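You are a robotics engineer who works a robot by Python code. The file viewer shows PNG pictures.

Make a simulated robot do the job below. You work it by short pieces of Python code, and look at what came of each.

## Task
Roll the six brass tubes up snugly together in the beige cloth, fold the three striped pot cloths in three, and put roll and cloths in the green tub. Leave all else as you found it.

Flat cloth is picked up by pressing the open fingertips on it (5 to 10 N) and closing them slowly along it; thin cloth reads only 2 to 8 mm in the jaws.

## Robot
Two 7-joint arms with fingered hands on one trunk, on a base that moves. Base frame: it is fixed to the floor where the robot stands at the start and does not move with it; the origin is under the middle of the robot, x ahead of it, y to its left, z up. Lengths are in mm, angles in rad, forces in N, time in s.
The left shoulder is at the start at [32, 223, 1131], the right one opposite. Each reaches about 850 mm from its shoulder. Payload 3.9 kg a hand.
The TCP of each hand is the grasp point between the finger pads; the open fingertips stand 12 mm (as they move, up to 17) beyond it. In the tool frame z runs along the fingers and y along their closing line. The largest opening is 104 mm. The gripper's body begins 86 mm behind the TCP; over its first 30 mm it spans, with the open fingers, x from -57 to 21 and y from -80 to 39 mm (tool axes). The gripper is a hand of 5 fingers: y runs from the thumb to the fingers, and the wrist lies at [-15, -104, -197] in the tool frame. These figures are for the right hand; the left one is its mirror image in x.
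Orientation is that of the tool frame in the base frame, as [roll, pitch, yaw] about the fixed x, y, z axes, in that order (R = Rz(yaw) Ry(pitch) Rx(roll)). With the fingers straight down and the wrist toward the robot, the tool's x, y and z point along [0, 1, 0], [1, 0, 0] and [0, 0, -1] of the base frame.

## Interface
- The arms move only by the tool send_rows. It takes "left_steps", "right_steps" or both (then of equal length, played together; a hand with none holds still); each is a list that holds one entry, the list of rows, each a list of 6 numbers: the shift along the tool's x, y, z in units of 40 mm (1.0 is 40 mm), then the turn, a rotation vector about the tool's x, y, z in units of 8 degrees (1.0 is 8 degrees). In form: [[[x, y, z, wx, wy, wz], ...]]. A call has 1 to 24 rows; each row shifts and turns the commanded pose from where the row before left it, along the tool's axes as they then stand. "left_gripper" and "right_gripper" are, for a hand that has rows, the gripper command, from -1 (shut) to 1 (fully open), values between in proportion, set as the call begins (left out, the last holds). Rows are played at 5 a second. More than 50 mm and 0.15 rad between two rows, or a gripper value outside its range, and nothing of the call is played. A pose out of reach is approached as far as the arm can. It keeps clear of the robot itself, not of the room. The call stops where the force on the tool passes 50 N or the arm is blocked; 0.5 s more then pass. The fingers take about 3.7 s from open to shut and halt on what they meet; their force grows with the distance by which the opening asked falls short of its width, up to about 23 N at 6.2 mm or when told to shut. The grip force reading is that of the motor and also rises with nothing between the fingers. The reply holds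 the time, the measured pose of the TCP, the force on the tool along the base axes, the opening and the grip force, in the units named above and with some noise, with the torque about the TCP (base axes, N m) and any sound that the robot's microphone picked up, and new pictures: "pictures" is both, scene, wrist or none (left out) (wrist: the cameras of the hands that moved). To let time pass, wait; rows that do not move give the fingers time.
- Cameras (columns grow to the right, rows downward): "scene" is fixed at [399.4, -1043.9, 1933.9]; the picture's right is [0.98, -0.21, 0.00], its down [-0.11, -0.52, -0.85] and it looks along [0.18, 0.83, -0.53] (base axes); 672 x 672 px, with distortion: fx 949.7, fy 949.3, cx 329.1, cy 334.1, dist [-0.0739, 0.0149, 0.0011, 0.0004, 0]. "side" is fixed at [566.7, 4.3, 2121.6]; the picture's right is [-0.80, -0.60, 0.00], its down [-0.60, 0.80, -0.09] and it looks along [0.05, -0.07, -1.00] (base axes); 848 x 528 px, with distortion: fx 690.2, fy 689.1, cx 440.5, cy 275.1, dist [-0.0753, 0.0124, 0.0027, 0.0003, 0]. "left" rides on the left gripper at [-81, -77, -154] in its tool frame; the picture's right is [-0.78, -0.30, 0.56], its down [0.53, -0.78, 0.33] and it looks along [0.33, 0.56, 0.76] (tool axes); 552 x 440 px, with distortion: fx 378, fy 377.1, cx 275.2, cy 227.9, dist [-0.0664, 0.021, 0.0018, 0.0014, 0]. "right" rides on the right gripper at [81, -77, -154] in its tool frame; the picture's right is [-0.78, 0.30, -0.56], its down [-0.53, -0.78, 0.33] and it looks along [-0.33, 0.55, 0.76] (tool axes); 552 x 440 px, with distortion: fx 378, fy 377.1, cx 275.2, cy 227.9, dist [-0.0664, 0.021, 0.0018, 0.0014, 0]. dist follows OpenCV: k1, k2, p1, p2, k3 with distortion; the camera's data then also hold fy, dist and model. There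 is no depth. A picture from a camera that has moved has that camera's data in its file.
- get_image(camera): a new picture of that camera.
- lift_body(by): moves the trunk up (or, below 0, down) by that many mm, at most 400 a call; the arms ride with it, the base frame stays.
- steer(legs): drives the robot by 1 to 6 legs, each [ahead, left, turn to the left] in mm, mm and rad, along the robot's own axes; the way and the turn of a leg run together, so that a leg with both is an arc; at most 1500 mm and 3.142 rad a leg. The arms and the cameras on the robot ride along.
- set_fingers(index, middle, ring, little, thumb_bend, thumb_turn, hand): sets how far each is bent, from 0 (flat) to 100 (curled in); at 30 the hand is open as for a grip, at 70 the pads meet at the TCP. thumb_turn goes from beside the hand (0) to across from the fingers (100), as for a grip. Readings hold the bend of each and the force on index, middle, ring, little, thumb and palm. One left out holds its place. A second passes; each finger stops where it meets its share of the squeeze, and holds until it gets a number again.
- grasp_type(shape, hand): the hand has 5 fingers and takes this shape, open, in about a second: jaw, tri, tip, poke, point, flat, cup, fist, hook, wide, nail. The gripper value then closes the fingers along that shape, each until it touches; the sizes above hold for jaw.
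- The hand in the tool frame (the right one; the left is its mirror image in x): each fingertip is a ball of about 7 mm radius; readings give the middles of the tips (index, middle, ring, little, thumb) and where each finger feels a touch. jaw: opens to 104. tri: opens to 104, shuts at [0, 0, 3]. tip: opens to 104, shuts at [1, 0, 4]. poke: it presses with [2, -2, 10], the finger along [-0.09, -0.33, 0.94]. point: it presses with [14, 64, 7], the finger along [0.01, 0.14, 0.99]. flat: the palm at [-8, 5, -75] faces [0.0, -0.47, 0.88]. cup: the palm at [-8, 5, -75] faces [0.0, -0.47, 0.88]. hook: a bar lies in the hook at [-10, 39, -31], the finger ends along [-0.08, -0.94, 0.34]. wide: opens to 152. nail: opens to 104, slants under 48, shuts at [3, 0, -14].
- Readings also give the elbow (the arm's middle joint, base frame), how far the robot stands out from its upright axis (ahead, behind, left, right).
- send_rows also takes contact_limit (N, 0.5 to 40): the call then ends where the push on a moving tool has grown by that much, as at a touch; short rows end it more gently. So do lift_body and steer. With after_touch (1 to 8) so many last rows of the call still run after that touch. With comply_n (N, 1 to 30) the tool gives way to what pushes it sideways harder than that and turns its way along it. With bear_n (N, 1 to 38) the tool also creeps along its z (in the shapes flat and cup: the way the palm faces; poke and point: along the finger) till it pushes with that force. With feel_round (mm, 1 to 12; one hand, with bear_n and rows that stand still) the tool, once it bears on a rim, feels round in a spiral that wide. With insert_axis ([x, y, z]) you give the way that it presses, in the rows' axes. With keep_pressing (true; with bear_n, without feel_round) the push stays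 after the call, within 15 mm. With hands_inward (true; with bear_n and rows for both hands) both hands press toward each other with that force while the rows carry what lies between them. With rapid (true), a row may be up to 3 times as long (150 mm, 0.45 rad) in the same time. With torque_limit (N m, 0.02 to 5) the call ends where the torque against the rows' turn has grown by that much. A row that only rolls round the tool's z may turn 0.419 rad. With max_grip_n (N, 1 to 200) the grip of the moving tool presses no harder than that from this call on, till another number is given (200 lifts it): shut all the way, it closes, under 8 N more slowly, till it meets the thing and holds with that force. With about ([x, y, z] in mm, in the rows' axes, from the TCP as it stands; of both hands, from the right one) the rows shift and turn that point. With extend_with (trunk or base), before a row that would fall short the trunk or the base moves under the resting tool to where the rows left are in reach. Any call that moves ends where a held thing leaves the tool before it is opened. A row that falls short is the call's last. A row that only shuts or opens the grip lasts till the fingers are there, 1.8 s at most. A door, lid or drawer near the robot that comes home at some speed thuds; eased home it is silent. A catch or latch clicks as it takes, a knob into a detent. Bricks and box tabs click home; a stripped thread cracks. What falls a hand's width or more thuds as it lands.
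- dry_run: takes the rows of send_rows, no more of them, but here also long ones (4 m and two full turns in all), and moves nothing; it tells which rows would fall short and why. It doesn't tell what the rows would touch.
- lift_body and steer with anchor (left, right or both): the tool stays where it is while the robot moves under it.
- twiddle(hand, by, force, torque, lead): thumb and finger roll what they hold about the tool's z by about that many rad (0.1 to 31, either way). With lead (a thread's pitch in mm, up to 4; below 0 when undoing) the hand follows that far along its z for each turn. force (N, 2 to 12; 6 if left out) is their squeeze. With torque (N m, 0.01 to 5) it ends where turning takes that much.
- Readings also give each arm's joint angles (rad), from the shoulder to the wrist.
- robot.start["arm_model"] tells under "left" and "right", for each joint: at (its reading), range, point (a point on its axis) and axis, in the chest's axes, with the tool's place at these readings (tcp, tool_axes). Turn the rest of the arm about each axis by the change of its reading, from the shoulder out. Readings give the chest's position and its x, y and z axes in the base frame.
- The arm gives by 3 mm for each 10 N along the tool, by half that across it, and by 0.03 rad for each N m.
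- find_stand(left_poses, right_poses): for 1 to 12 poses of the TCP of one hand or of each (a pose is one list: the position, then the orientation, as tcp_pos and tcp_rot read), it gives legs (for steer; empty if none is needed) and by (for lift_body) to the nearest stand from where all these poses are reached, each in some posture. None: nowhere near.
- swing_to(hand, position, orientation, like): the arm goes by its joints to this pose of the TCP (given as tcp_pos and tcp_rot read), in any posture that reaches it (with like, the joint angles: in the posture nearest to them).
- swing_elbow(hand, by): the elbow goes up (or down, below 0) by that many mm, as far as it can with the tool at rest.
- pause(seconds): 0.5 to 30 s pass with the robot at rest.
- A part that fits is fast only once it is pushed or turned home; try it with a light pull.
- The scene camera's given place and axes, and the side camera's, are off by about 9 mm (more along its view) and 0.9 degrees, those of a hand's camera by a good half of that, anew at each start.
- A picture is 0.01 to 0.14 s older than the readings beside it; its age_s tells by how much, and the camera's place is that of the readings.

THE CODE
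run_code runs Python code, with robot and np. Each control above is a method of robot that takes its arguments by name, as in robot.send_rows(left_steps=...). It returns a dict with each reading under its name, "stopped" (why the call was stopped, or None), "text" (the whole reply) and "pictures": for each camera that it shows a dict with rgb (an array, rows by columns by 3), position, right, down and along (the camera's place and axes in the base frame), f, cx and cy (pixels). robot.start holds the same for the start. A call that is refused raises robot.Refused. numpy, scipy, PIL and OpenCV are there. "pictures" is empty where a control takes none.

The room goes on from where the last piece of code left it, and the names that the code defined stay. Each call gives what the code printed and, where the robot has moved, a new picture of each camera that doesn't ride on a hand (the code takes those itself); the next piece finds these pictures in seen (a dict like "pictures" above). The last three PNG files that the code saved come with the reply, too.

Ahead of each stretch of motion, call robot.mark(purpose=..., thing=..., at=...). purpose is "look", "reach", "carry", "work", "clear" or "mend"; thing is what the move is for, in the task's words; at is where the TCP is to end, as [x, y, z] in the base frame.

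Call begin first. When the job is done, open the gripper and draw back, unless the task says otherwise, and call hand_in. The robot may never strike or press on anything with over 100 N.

Request:
begin()

```text
The code runs in /workdir/runs/start0.
t: 0.0
left_tcp_pos: [358.1, 86.1, 1494.4]
left_tcp_rot: [-3.142, 0.0, 1.569]
left_ft_force: [0.0, 0.0, 0.0]
left_torque: [0.0, 0.0, 0.0]
left_width: 103.6
left_grasp_force: 0.1
left_shape: jaw
left_bend: [30.0, 30.0, 30.0, 30.0, 30.0, 97.0]
left_finger forces: [0.0, 0.0, 0.0, 0.1, 0.0, 0.0]
left_fingertips: [[-7.2, 58.5, 2.9], [11.4, 58.6, 3.4], [27.7, 59.5, -0.1], [43.4, 57.0, -19.1], [-0.1, -58.6, 1.9]]
left_joint angles: [2.876, 0.075, -1.703, 0.571, 1.976, -2.011, 0.548]
left_elbow: [143.0, 228.0, 1439.0]
right_tcp_pos: [422.6, -226.3, 1453.2]
right_tcp_rot: [3.14, -0.002, 1.573]
right_ft_force: [0.0, 0.0, 0.0]
right_torque: [0.0, 0.0, 0.0]
right_width: 103.6
right_grasp_force: 0.1
right_shape: jaw
right_bend: [30.0, 30.0, 30.0, 30.0, 30.0, 97.0]
right_finger forces: [0.0, 0.0, 0.1, 0.0, 0.0, 0.1]
right_fingertips: [[6.3, 57.7, 3.3], [-10.8, 59.6, 4.2], [-28.4, 59.6, -0.2], [-42.5, 57.6, -18.1], [0.1, -59.0, 1.9]]
right_joint angles: [2.808, 0.41, -1.819, 0.817, 1.941, -1.868, 0.403]
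right_elbow: [159.0, -336.0, 1412.0]
trunk travel left (down, up): [-248.0, 143.0]
robot x, y, heading: [-0.4, -0.7, 0.001]
stands out: [500.0, 400.0, 300.0, 410.0]
chest position: [-8.0, -0.8, 1133.0]
chest axes: [[0.9972, 0.0001, -0.0751], [0.0, 1.0, 0.0007], [0.0751, -0.0007, 0.9972]]
at 0 s; pictures: scene, side
```

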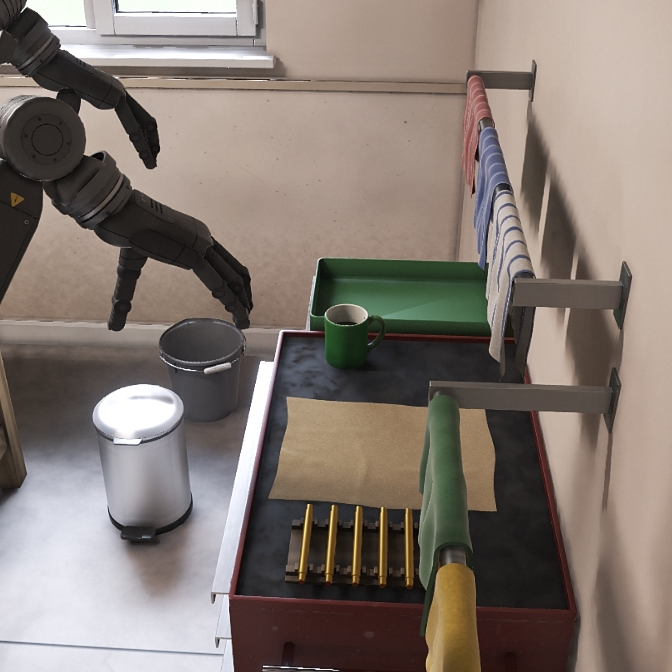

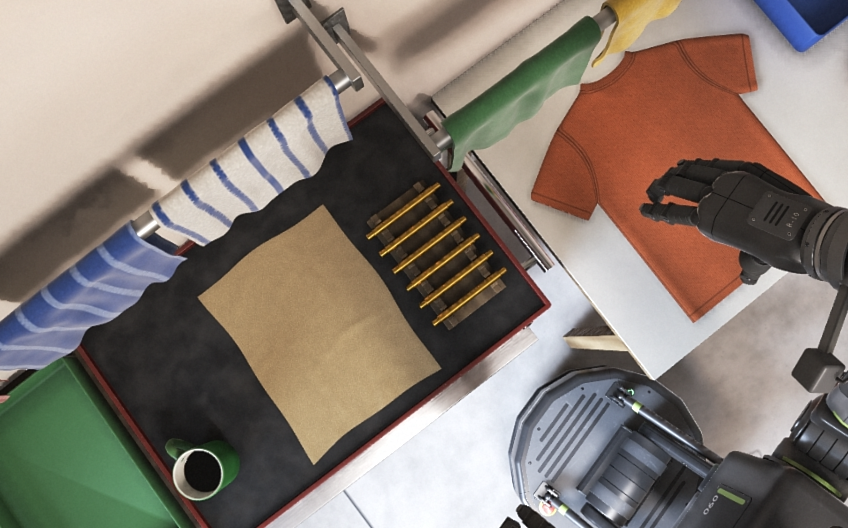

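```python
import numpy as np, cv2, json
from PIL import Image
print(robot.start.keys())
for k,v in robot.start.items():
    if k not in('pictures','text'): print(k, v)
P={}
for c in ['scene','side','left','right']:
    r=robot.get_image(camera=c)
    P[c]=r['pictures'][c]
    print(c,{k:v for k,v in P[c].items() if k!='rgb'})
def save(name,img,scale=1,box=None):
    if isinstance(img,dict): img=img['rgb']
    im=Image.fromarray(np.asarray(img).astype(np.uint8))
    if box: im=im.crop(box)
    if scale!=1: im=im.resize((int(im.width*scale),int(im.height*scale)),Image.LANCZOS)
    im.save(name)
save('left0.png',P['left'],2);save('right0.png',P['right'],2);save('scene0.png',P['scene'],2)
```

```text
dict_keys(['stopped', 'text', 't', 'left_tcp_pos', 'left_tcp_rot', 'left_ft_force', 'left_torque', 'left_width', 'left_grasp_force', 'left_shape', 'left_bend', 'left_finger forces', 'left_fingertips', 'left_joint angles', 'left_elbow', 'right_tcp_pos', 'right_tcp_rot', 'right_ft_force', 'right_torque', 'right_width', 'right_grasp_force', 'right_shape', 'right_bend', 'right_finger forces', 'right_fingertips', 'right_joint angles', 'right_elbow', 'trunk travel left (down, up)', 'robot x, y, heading', 'stands out', 'chest position', 'chest axes', 'pictures', 'arm_model'])
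stopped None
t 0.0
left_tcp_pos [358.1, 86.1, 1494.4]
left_tcp_rot [-3.142, 0.0, 1.569]
left_ft_force [0.0, 0.0, 0.0]
left_torque [0.0, 0.0, 0.0]
left_width 103.6
left_grasp_force 0.1
left_shape jaw
left_bend [30.0, 30.0, 30.0, 30.0, 30.0, 97.0]
left_finger forces [0.0, 0.0, 0.0, 0.1, 0.0, 0.0]
left_fingertips [[-7.2, 58.5, 2.9], [11.4, 58.6, 3.4], [27.7, 59.5, -0.1], [43.4, 57.0, -19.1], [-0.1, -58.6, 1.9]]
left_joint angles [2.876, 0.075, -1.703, 0.571, 1.976, -2.011, 0.548]
left_elbow [143.0, 228.0, 1439.0]
right_tcp_pos [422.6, -226.3, 1453.2]
right_tcp_rot [3.14, -0.002, 1.573]
right_ft_force [0.0, 0.0, 0.0]
right_torque [0.0, 0.0, 0.0]
right_width 103.6
right_grasp_force 0.1
right_shape jaw
right_bend [30.0, 30.0, 30.0, 30.0, 30.0, 97.0]
right_finger forces [0.0, 0.0, 0.1, 0.0, 0.0, 0.1]
right_fingertips [[6.3, 57.7, 3.3], [-10.8, 59.6, 4.2], [-28.4, 59.6, -0.2], [-42.5, 57.6, -18.1], [0.1, -59.0, 1.9]]
right_joint angles [2.808, 0.41, -1.819, 0.817, 1.941, -1.868, 0.403]
right_elbow [159.0, -336.0, 1412.0]
trunk travel left (down, up) [-248.0, 143.0]
robot x, y, heading [-0.4, -0.7, 0.001]
stands out [500.0, 400.0, 300.0, 410.0]
chest position [-8.0, -0.8, 1133.0]
chest axes [[0.9972, 0.0001, -0.0751], [0.0, 1.0, 0.0007], [0.0751, -0.0007, 0.9972]]
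arm_model {'left': {'at': [2.87683, 0.07435, -1.70292, 0.57125, 1.97606, -2.01062, 0.54873], 'range': [[-1.15192, 2.96706], [-0.40143, 2.56563], [-2.56563, 2.56563], [0.03491, 2.51327], [-2.86234, 2.86234], [-2.00713, 2.00713], [-3.00197, 3.00197]], 'point': [[39.7, 154.3, 0.5], [39.7, 223.9, 0.4], [65.3, 231.2, 95.0], [128.0, 228.6, 316.5], [157.3, 200.4, 406.6], [218.6, 103.5, 577.2], [254.9, 103.4, 535.9]], 'axis': [[-0.0001, -1.0, 0.0007], [-0.9652, 0.0002, 0.2615], [-0.2608, -0.0749, -0.9625], [0.9543, 0.1311, -0.2687], [-0.2984, 0.4714, -0.8299], [-0.3927, -0.8531, -0.3434], [-0.66, 0.0014, 0.7513]], 'slides': [False, False, False, False, False, False, False], 'tcp': [337.6, 88.2, 388.4], 'tool_axes': [[0.001, 1.0, -0.0009], [0.9972, -0.0009, 0.075], [0.075, -0.001, -0.9972]]}, 'right': {'at': [2.80789, 0.41015, -1.81863, 0.81647, 1.9415, -1.86715, 0.403], 'range': [[-1.15192, 2.96706], [-0.40143, 2.56563], [-2.56563, 2.56563], [0.03491, 2.51327], [-2.86234, 2.86234], [-2.00713, 2.00713], [-3.00197, 3.00197]], 'point': [[39.7, -152.7, 0.7], [39.7, -222.2, 0.8], [69.2, -261.4, 85.9], [145.2, -334.9, 290.4], [189.8, -316.5, 376.6], [285.8, -239.4, 541.3], [322.1, -239.3, 500.0]], 'axis': [[-0.0001, -1.0, 0.0007], [0.9449, -0.0003, -0.3273], [0.3002, -0.3981, 0.8668], [-0.884, 0.2254, 0.4096], [0.4667, 0.3753, 0.8008], [0.2953, -0.9196, 0.2589], [0.661, 0.001, -0.7504]], 'slides': [False, False, False, False, False, False, False], 'tcp': [404.9, -224.2, 352.6], 'tool_axes': [[-0.0011, 1.0, 0.0003], [0.9971, 0.0011, 0.0763], [0.0763, 0.0004, -0.9971]]}}
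scene {'position': array([  399.4, -1043.9,  1933.9]), 'right': array([ 0.9767, -0.2147,  0.    ]), 'down': array([-0.1147, -0.5219, -0.8453]), 'along': array([ 0.1814,  0.8256, -0.5344]), 'f': 949.7, 'cx': 329.1, 'cy': 334.1, 'fy': 949.3, 'dist': array([-0.0739,  0.0149,  0.0011,  0.0004,  0.    ]), 'model': 'radial', 'age_s': 0.046}
side {'position': array([ 566.7,    4.3, 2121.6]), 'right': array([-0.8003, -0.5996,  0.    ]), 'down': array([-0.5973,  0.7972, -0.0879]), 'along': array([ 0.0527, -0.0703, -0.9961]), 'f': 690.2, 'cx': 440.5, 'cy': 275.1, 'fy': 689.1, 'dist': array([-0.0753,  0.0124,  0.0027,  0.0003,  0.    ]), 'model': 'radial', 'age_s': 0.049}
left {'position': array([ 280.4,    5.8, 1647.9]), 'right': array([-0.2958, -0.7754, -0.5578]), 'down': array([-0.7756,  0.5359, -0.3336]), 'along': array([ 0.5575,  0.334 , -0.76  ]), 'f': 378.0, 'cx': 275.2, 'cy': 227.9, 'fy': 377.1, 'dist': array([-0.0664,  0.021 ,  0.0018,  0.0014,  0.    ]), 'model': 'radial', 'age_s': 0.032}
right {'position': array([ 343.9, -145.1, 1607.8]), 'right': array([ 0.2952, -0.7769,  0.556 ]), 'down': array([-0.7752, -0.5349, -0.3359]), 'along': array([ 0.5585, -0.3319, -0.7602]), 'f': 378.0, 'cx': 275.2, 'cy': 227.9, 'fy': 377.1, 'dist': array([-0.0664,  0.021 ,  0.0018,  0.0014,  0.    ]), 'model': 'radial', 'age_s': 0.054}
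at 0 s; pictures: left0.png, right0.png, scene0.png
```

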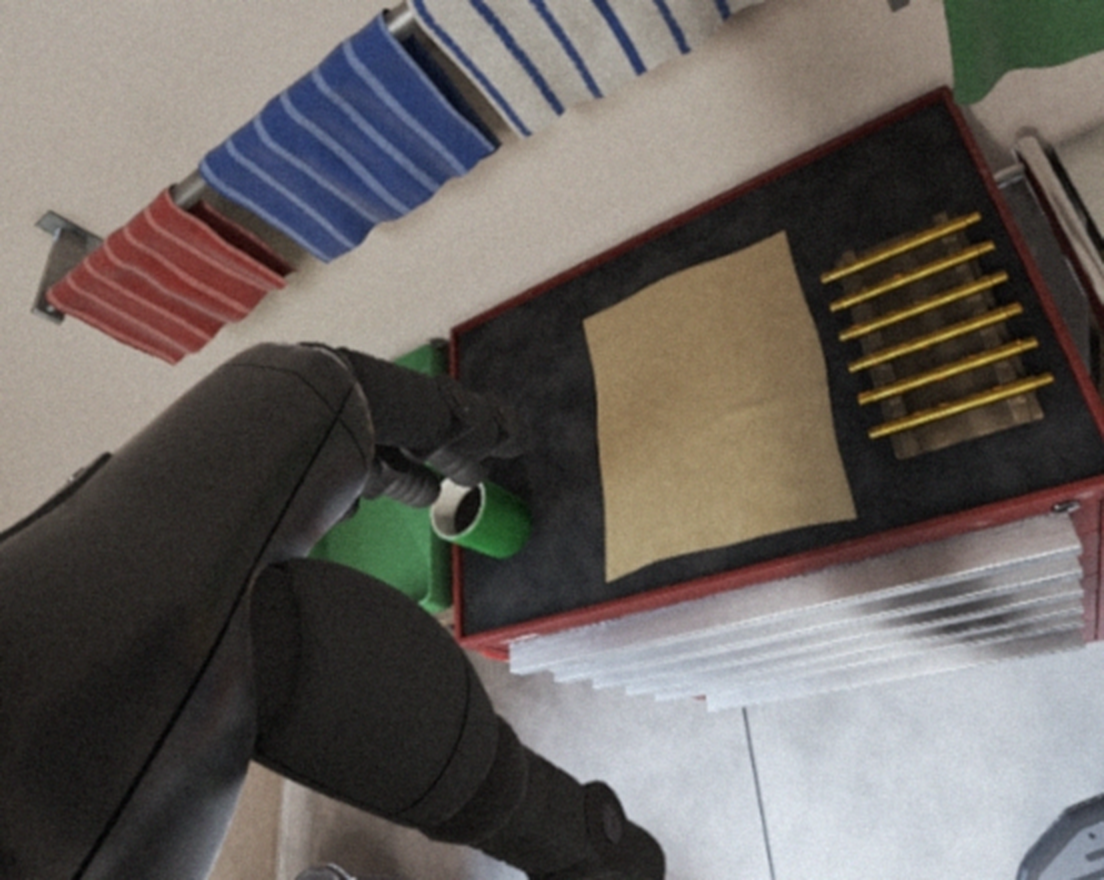

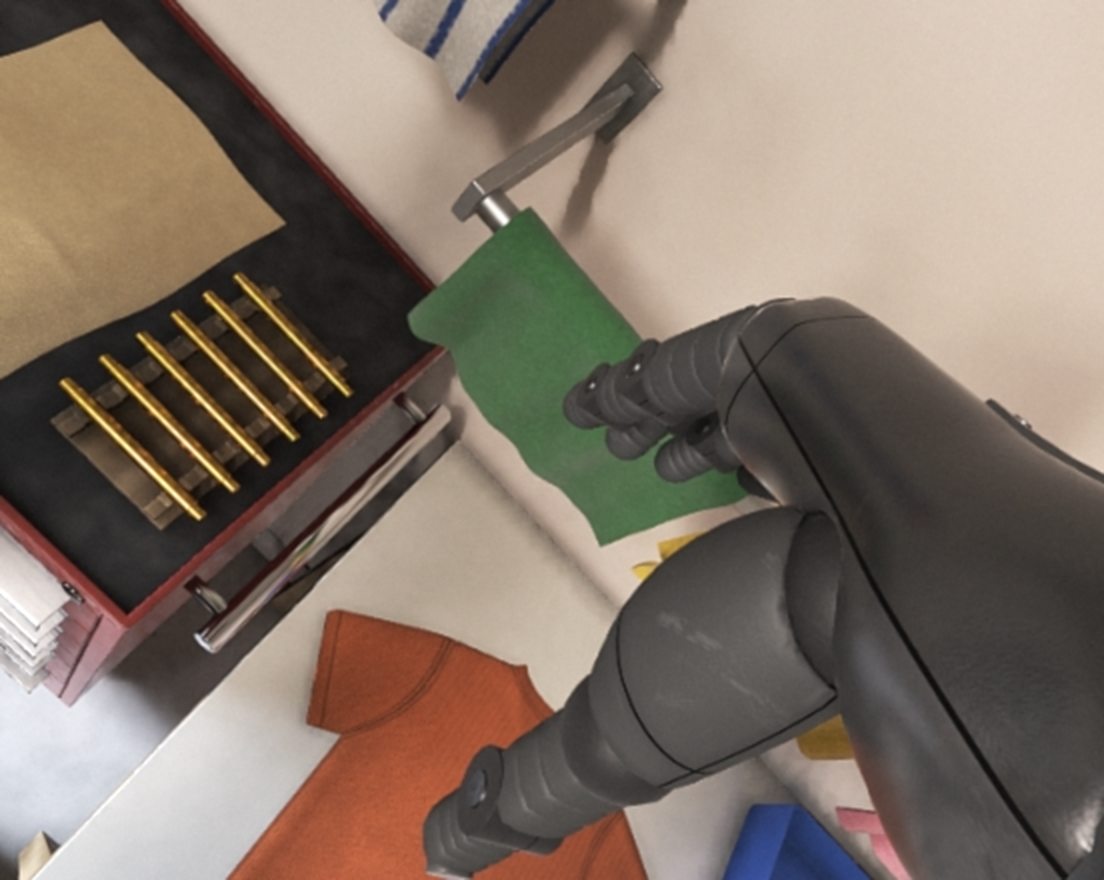

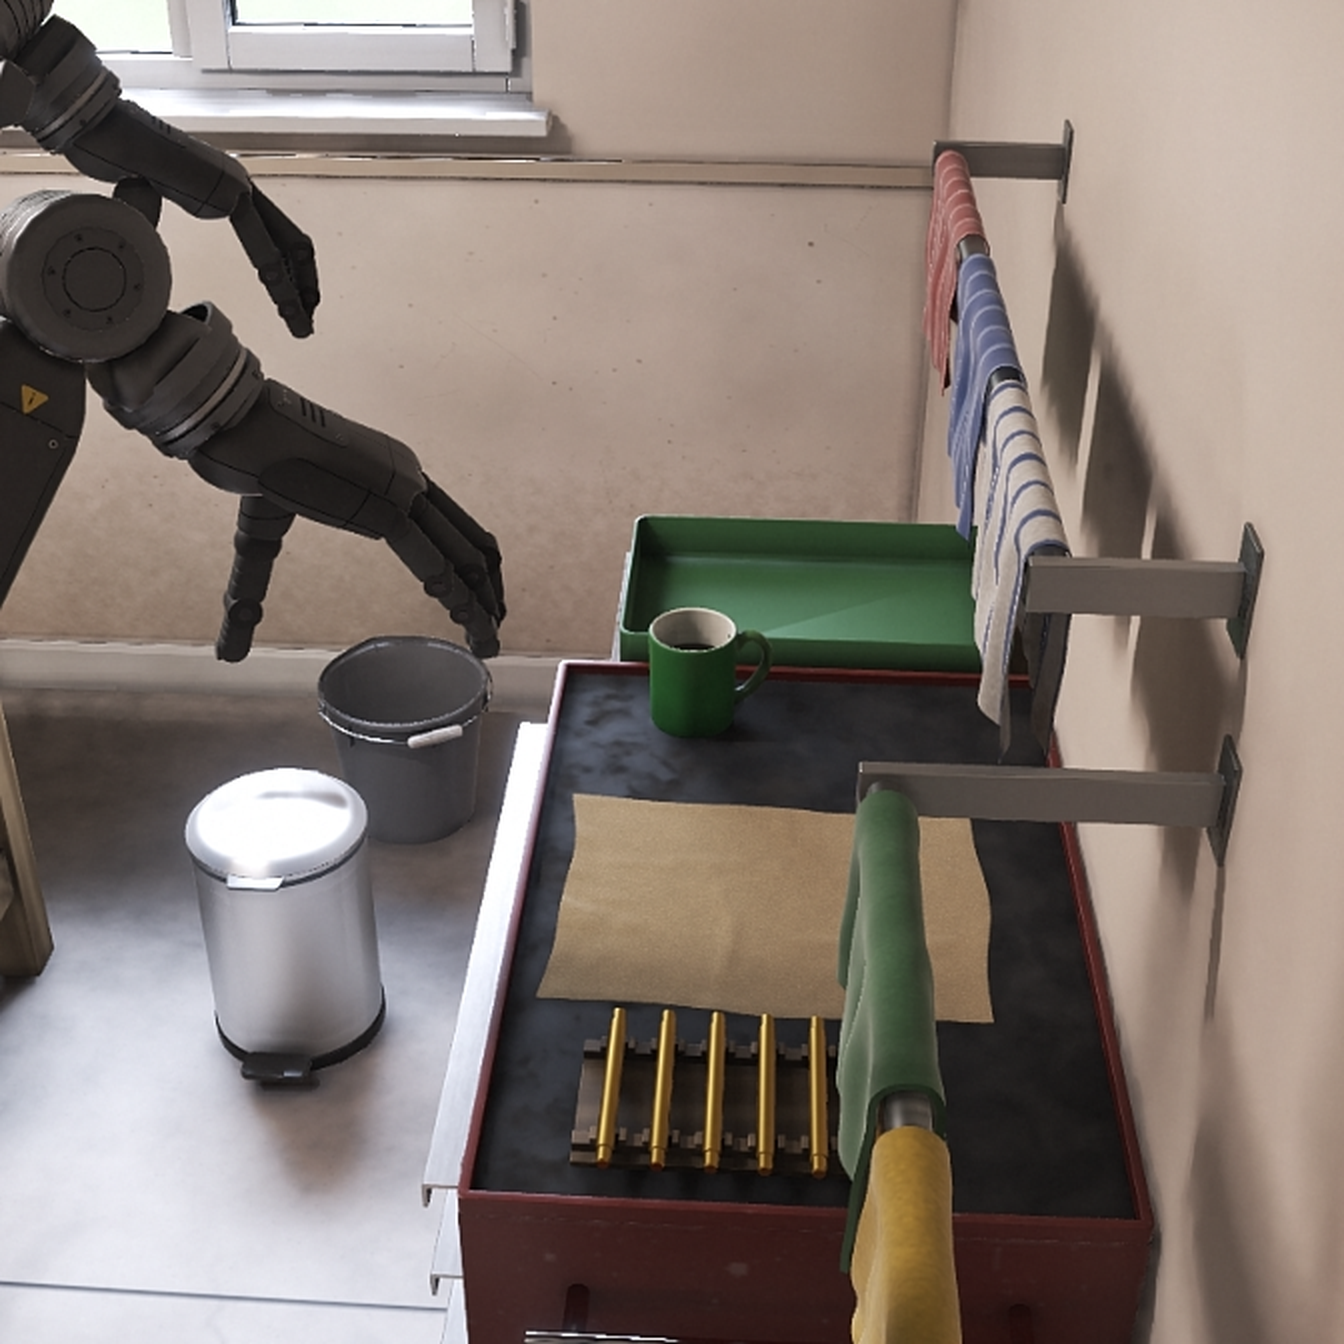

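```python
from scipy.spatial.transform import Rotation as Rot
from scipy.optimize import least_squares
np.set_printoptions(precision=1,suppress=True,linewidth=160)
def Kof(p): return np.array([[p['f'],0,p['cx']],[0,p['fy'],p['cy']],[0,0,1.]])
def Rof(p):
    M=np.array([p['right'],p['down'],p['along']]); U,S,Vt=np.linalg.svd(M); return U@Vt
def ray(p,uv):
    n=cv2.undistortPoints(np.array([[uv]],float),Kof(p),np.array(p['dist'],float))[0,0]
    d=Rof(p).T@np.array([n[0],n[1],1.]); return np.array(p['position'],float),d/np.linalg.norm(d)
def proj(p,X):
    X=np.atleast_2d(np.array(X,float)); Xc=(X-p['position'])@Rof(p).T
    return cv2.projectPoints(Xc,np.zeros(3),np.zeros(3),Kof(p),np.array(p['dist'],float))[0][:,0]
def onz(p,uv,z):
    o,d=ray(p,uv); return o+d*(z-o[2])/d[2]
def onplane(p,uv,ax,val):
    o,d=ray(p,uv); return o+d*(val-o[ax])/d[ax]
def tri(obs):
    A=np.zeros((3,3));b=np.zeros(3)
    for p,uv in obs:
        o,d=ray(p,uv);M=np.eye(3)-np.outer(d,d);A+=M;b+=M@o
    X=np.linalg.solve(A,b)
    return X,[np.round(proj(p,X)[0]-uv,1).tolist() for p,uv in obs]
def crop(name,p,box,scale,grid=20):
    img=p['rgb'] if isinstance(p,dict) else p
    x0,y0,x1,y1=box
    im=cv2.resize(np.ascontiguousarray(img[y0:y1,x0:x1]),None,fx=scale,fy=scale,interpolation=cv2.INTER_CUBIC)
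    if grid:
        for x in range((x0//grid+1)*grid,x1,grid):
            X=int((x-x0+.5)*scale); cv2.line(im,(X,0),(X,8),(0,255,255),1); cv2.putText(im,str(x),(X-12,20),0,0.35,(0,255,255),1)
        for y in range((y0//grid+1)*grid,y1,grid):
            Y=int((y-y0+.5)*scale); cv2.line(im,(0,Y),(8,Y),(0,255,255),1); cv2.putText(im,str(y),(10,Y+4),0,0.35,(0,255,255),1)
    Image.fromarray(im).save(name)
P0=dict(P)
pts={
 'cloth near-left':dict(scene=(287,397),side=(314,464),left=(303.5,290)),
 'cloth near-right':dict(scene=(268.5,498),side=(441,368),left=(428,258.5)),
 'cloth far-right':dict(scene=(496.5,511),side=(324,205),left=(392.5,115.5),right=(143,112)),
 'cloth far-left':dict(scene=(485,409),side=(198,296),left=(292,160.5),right=(51,10)),
 'cart near-right':dict(scene=(230,596),side=(550,305),right=(62,312)),
 'cart far-right':dict(scene=(576,613),side=(385,97),left=(474,43)),
 'cart near-left':dict(scene=(279,330),left=(230,322)),
}
for k,o in pts.items():
    print(k,tri([(P0[c],uv) for c,uv in o.items()]))
crop('a.png',P0['side'],(0,0,424,330),3);crop('b.png',P0['side'],(300,130,600,400),4);crop('c.png',P0['side'],(0,250,424,528),3)
```

```text
cloth near-left (array([614.3, 304.6, 941.6]), [[-2.8, -0.7], [-2.7, -2.5], [0.9, 0.5]])
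cloth near-right (array([538.9,  47.3, 943.8]), [[-3.2, -0.2], [-2.6, -1.9], [0.8, 0.0]])
cloth far-right (array([871.3, -57.2, 947.5]), [[-2.3, -1.5], [-3.0, -3.5], [0.4, -2.0], [-3.3, 2.9]])
cloth far-left (array([950.2, 200.6, 942.3]), [[-1.0, -3.1], [-3.2, -2.7], [0.4, -1.9], [-3.5, 4.8]])
cart near-right (array([ 457.1, -148.7,  958.8]), [[-1.8, -1.5], [-3.2, -2.9], [-1.4, 3.4]])
cart far-right (array([ 900.3, -273.8,  948.7]), [[-3.8, 1.2], [-1.5, -2.2], [-0.5, -0.2]])
cart near-left (array([640.3, 511.6, 949.4]), [[-0.4, 0.4], [-0.3, -0.3]])
at 0 s; pictures: a.png, b.png, c.png
```

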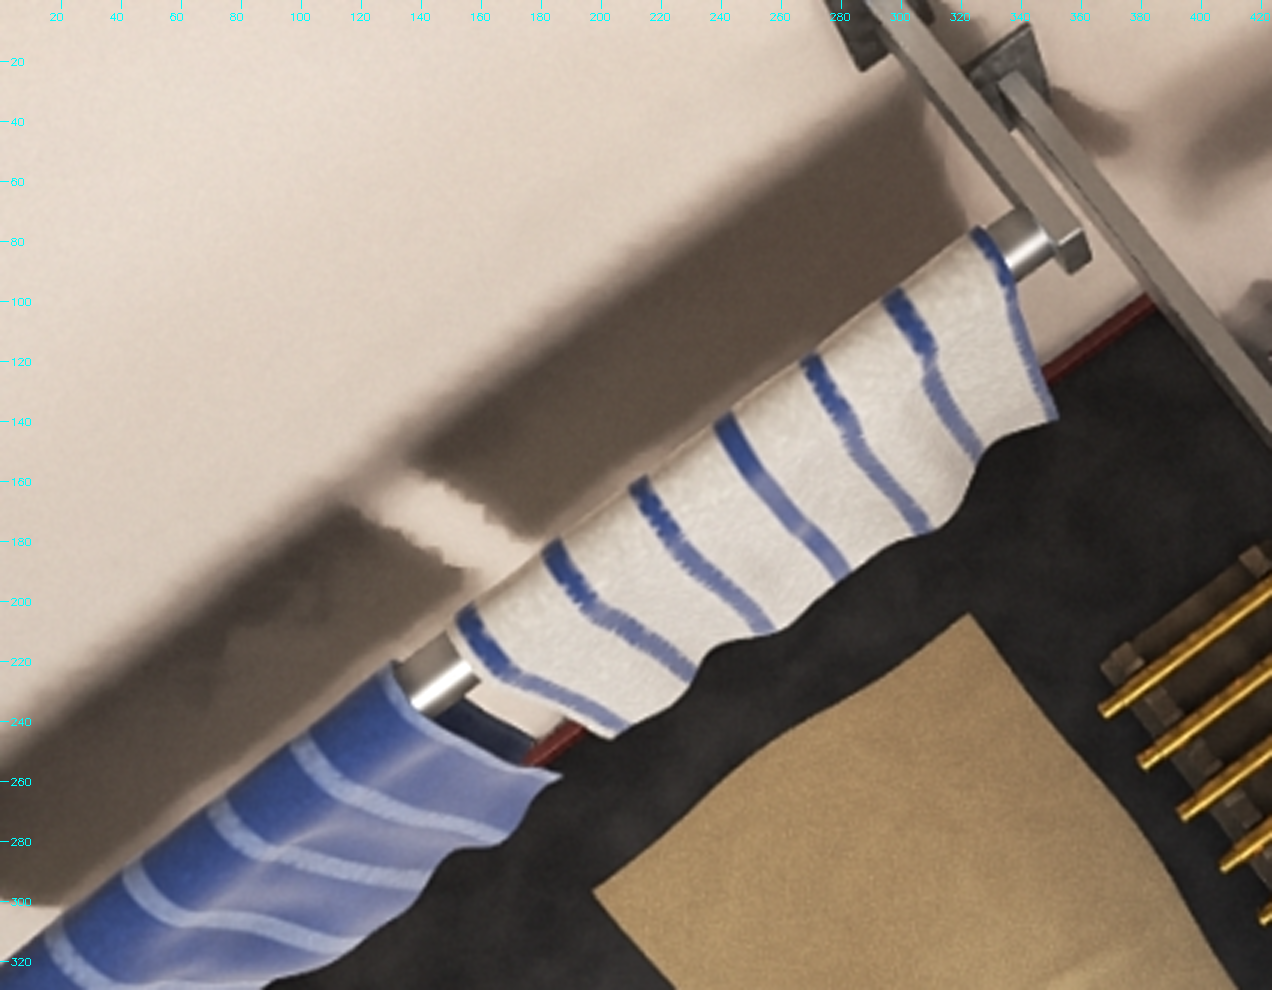

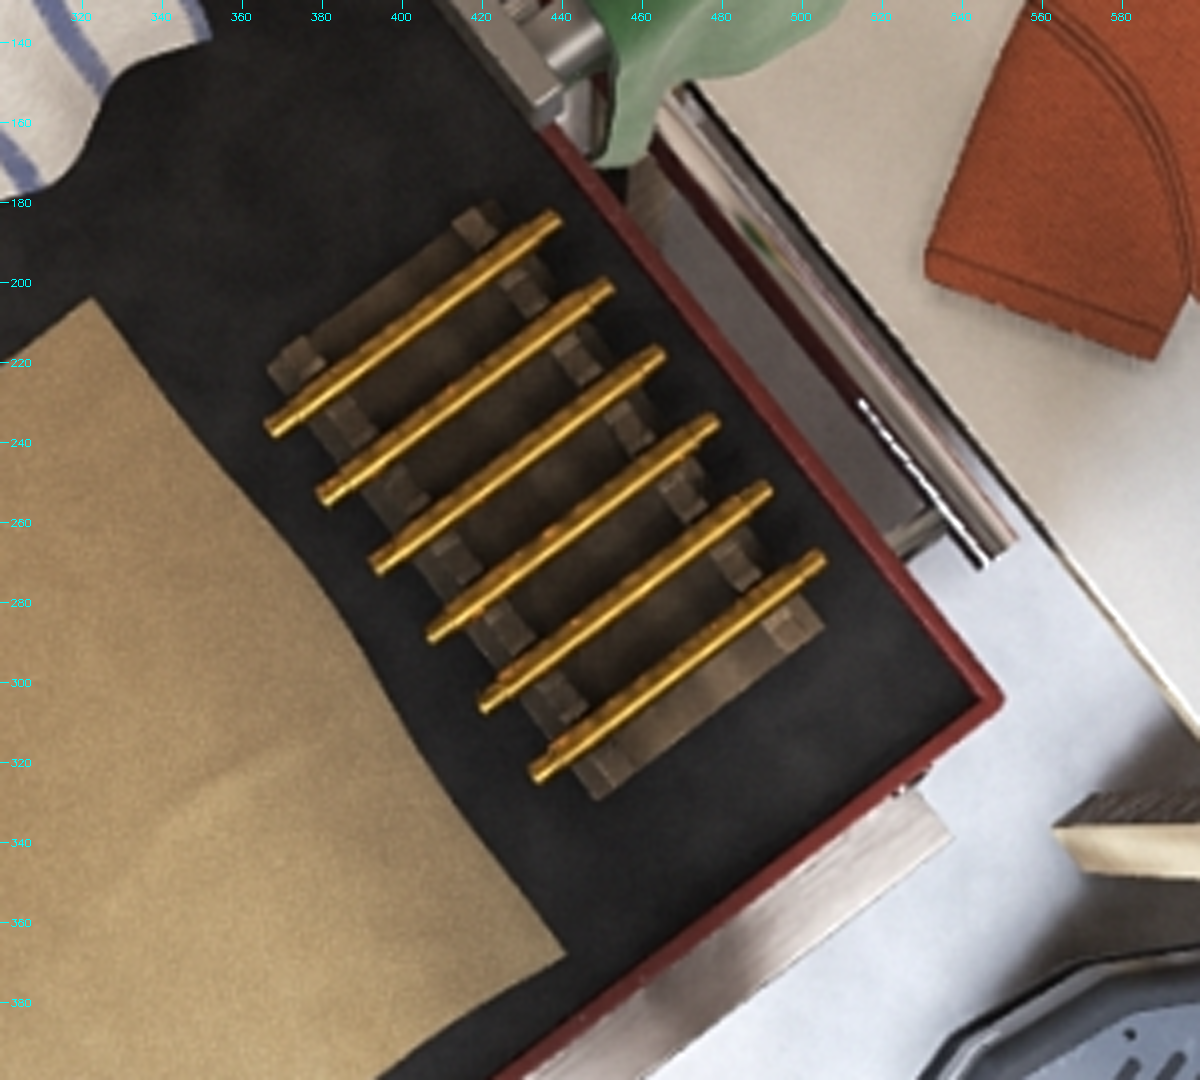

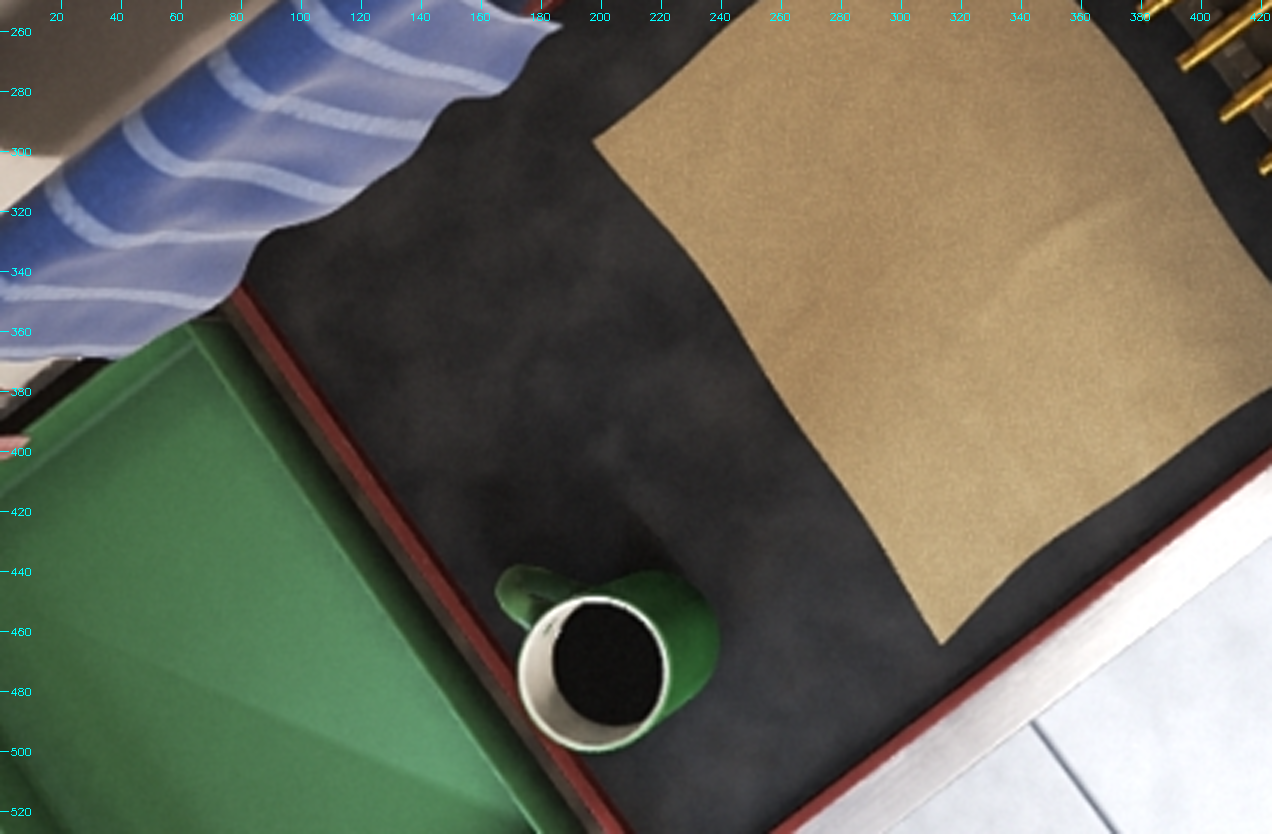

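```python
crop('a.png',P0['scene'],(440,50,640,400),4);crop('b.png',P0['scene'],(220,470,460,630),5);crop('c.png',P0['scene'],(260,240,520,420),5)
```

```text
at 0 s; pictures: a.png, b.png, c.png
```

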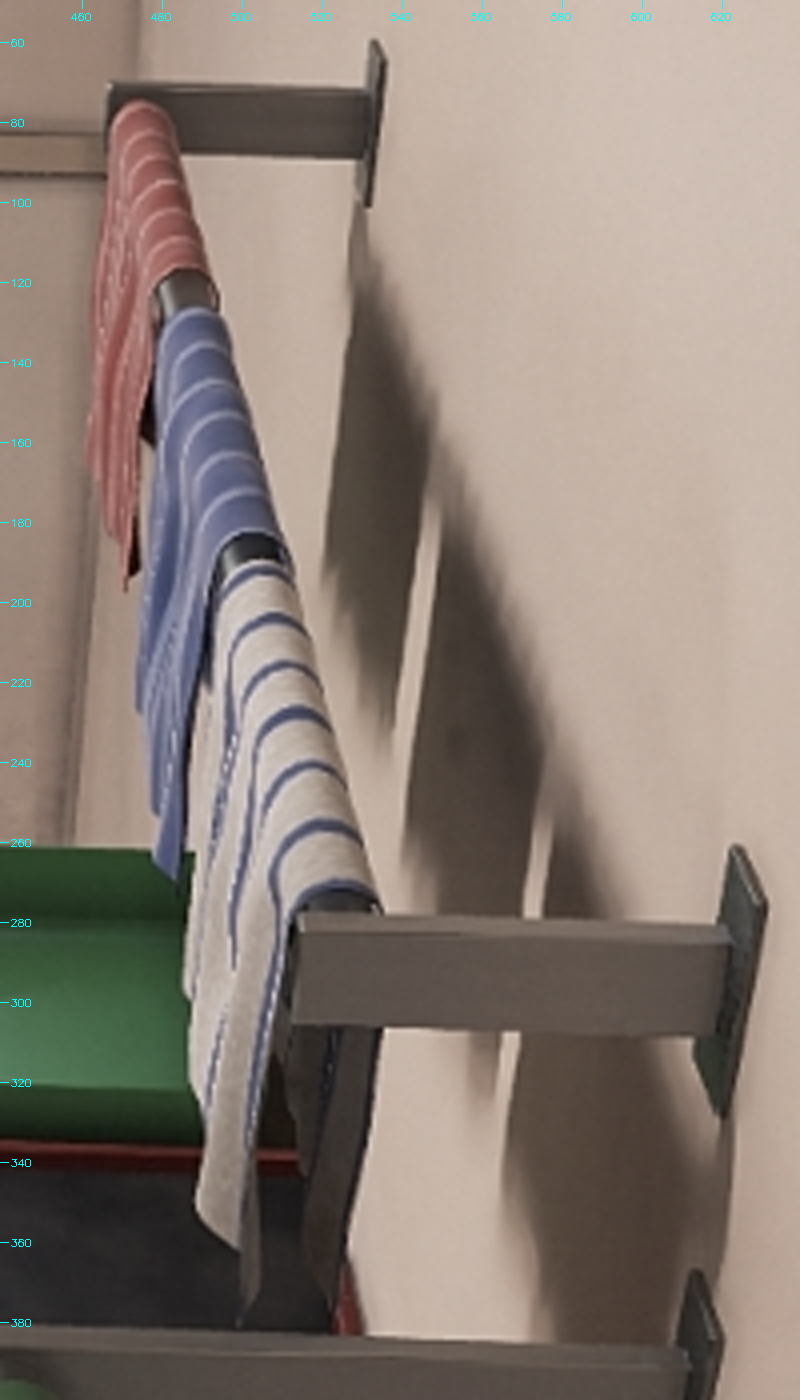

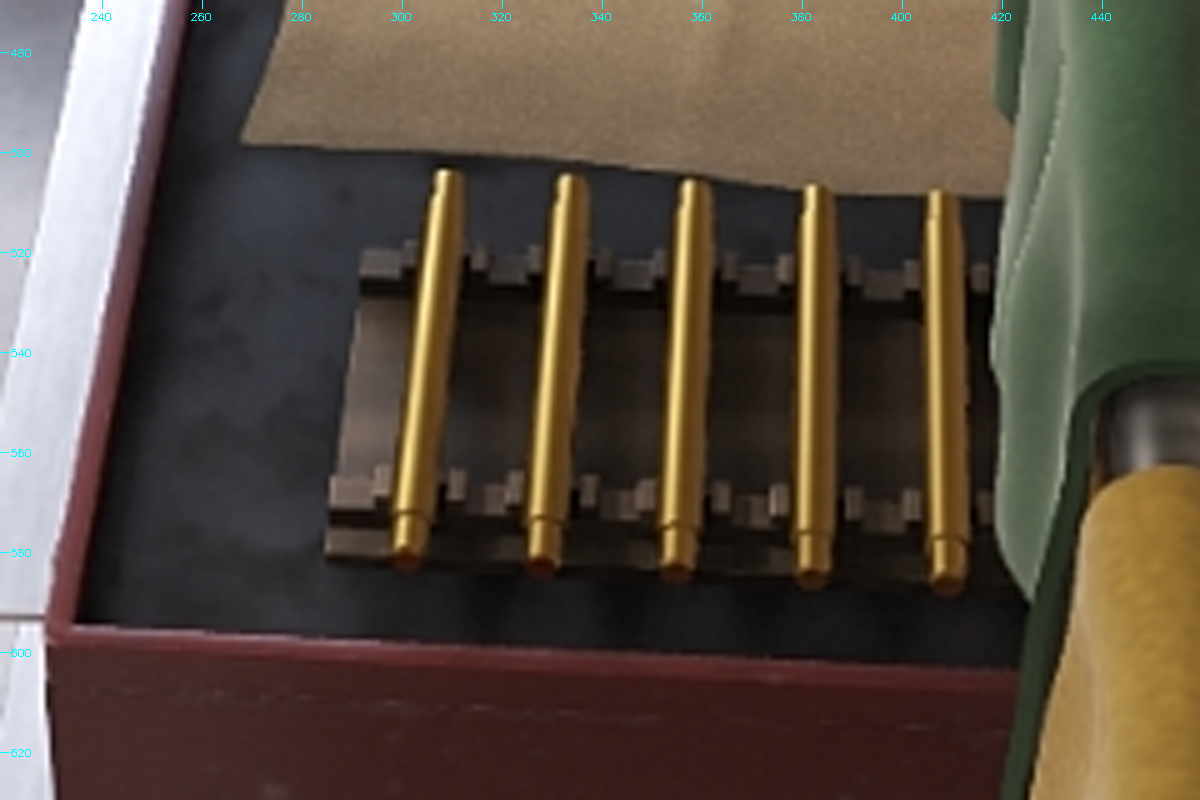

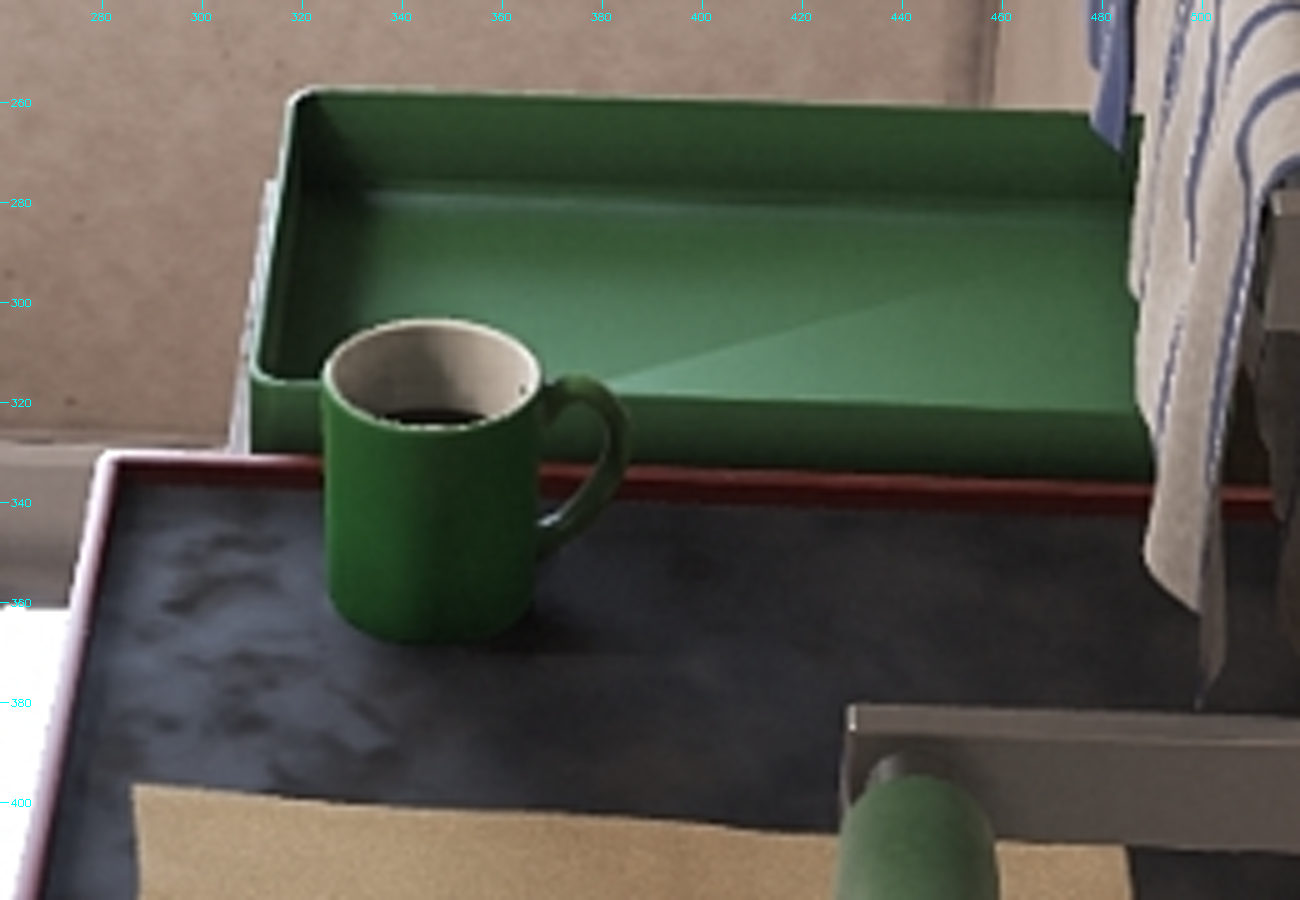

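```python
crop('a.png',P0['left'],(0,0,300,200),4);crop('b.png',P0['left'],(370,30,552,280),5);crop('c.png',P0['right'],(0,0,340,330),4)
```

```text
at 0 s; pictures: a.png, b.png, c.png
```

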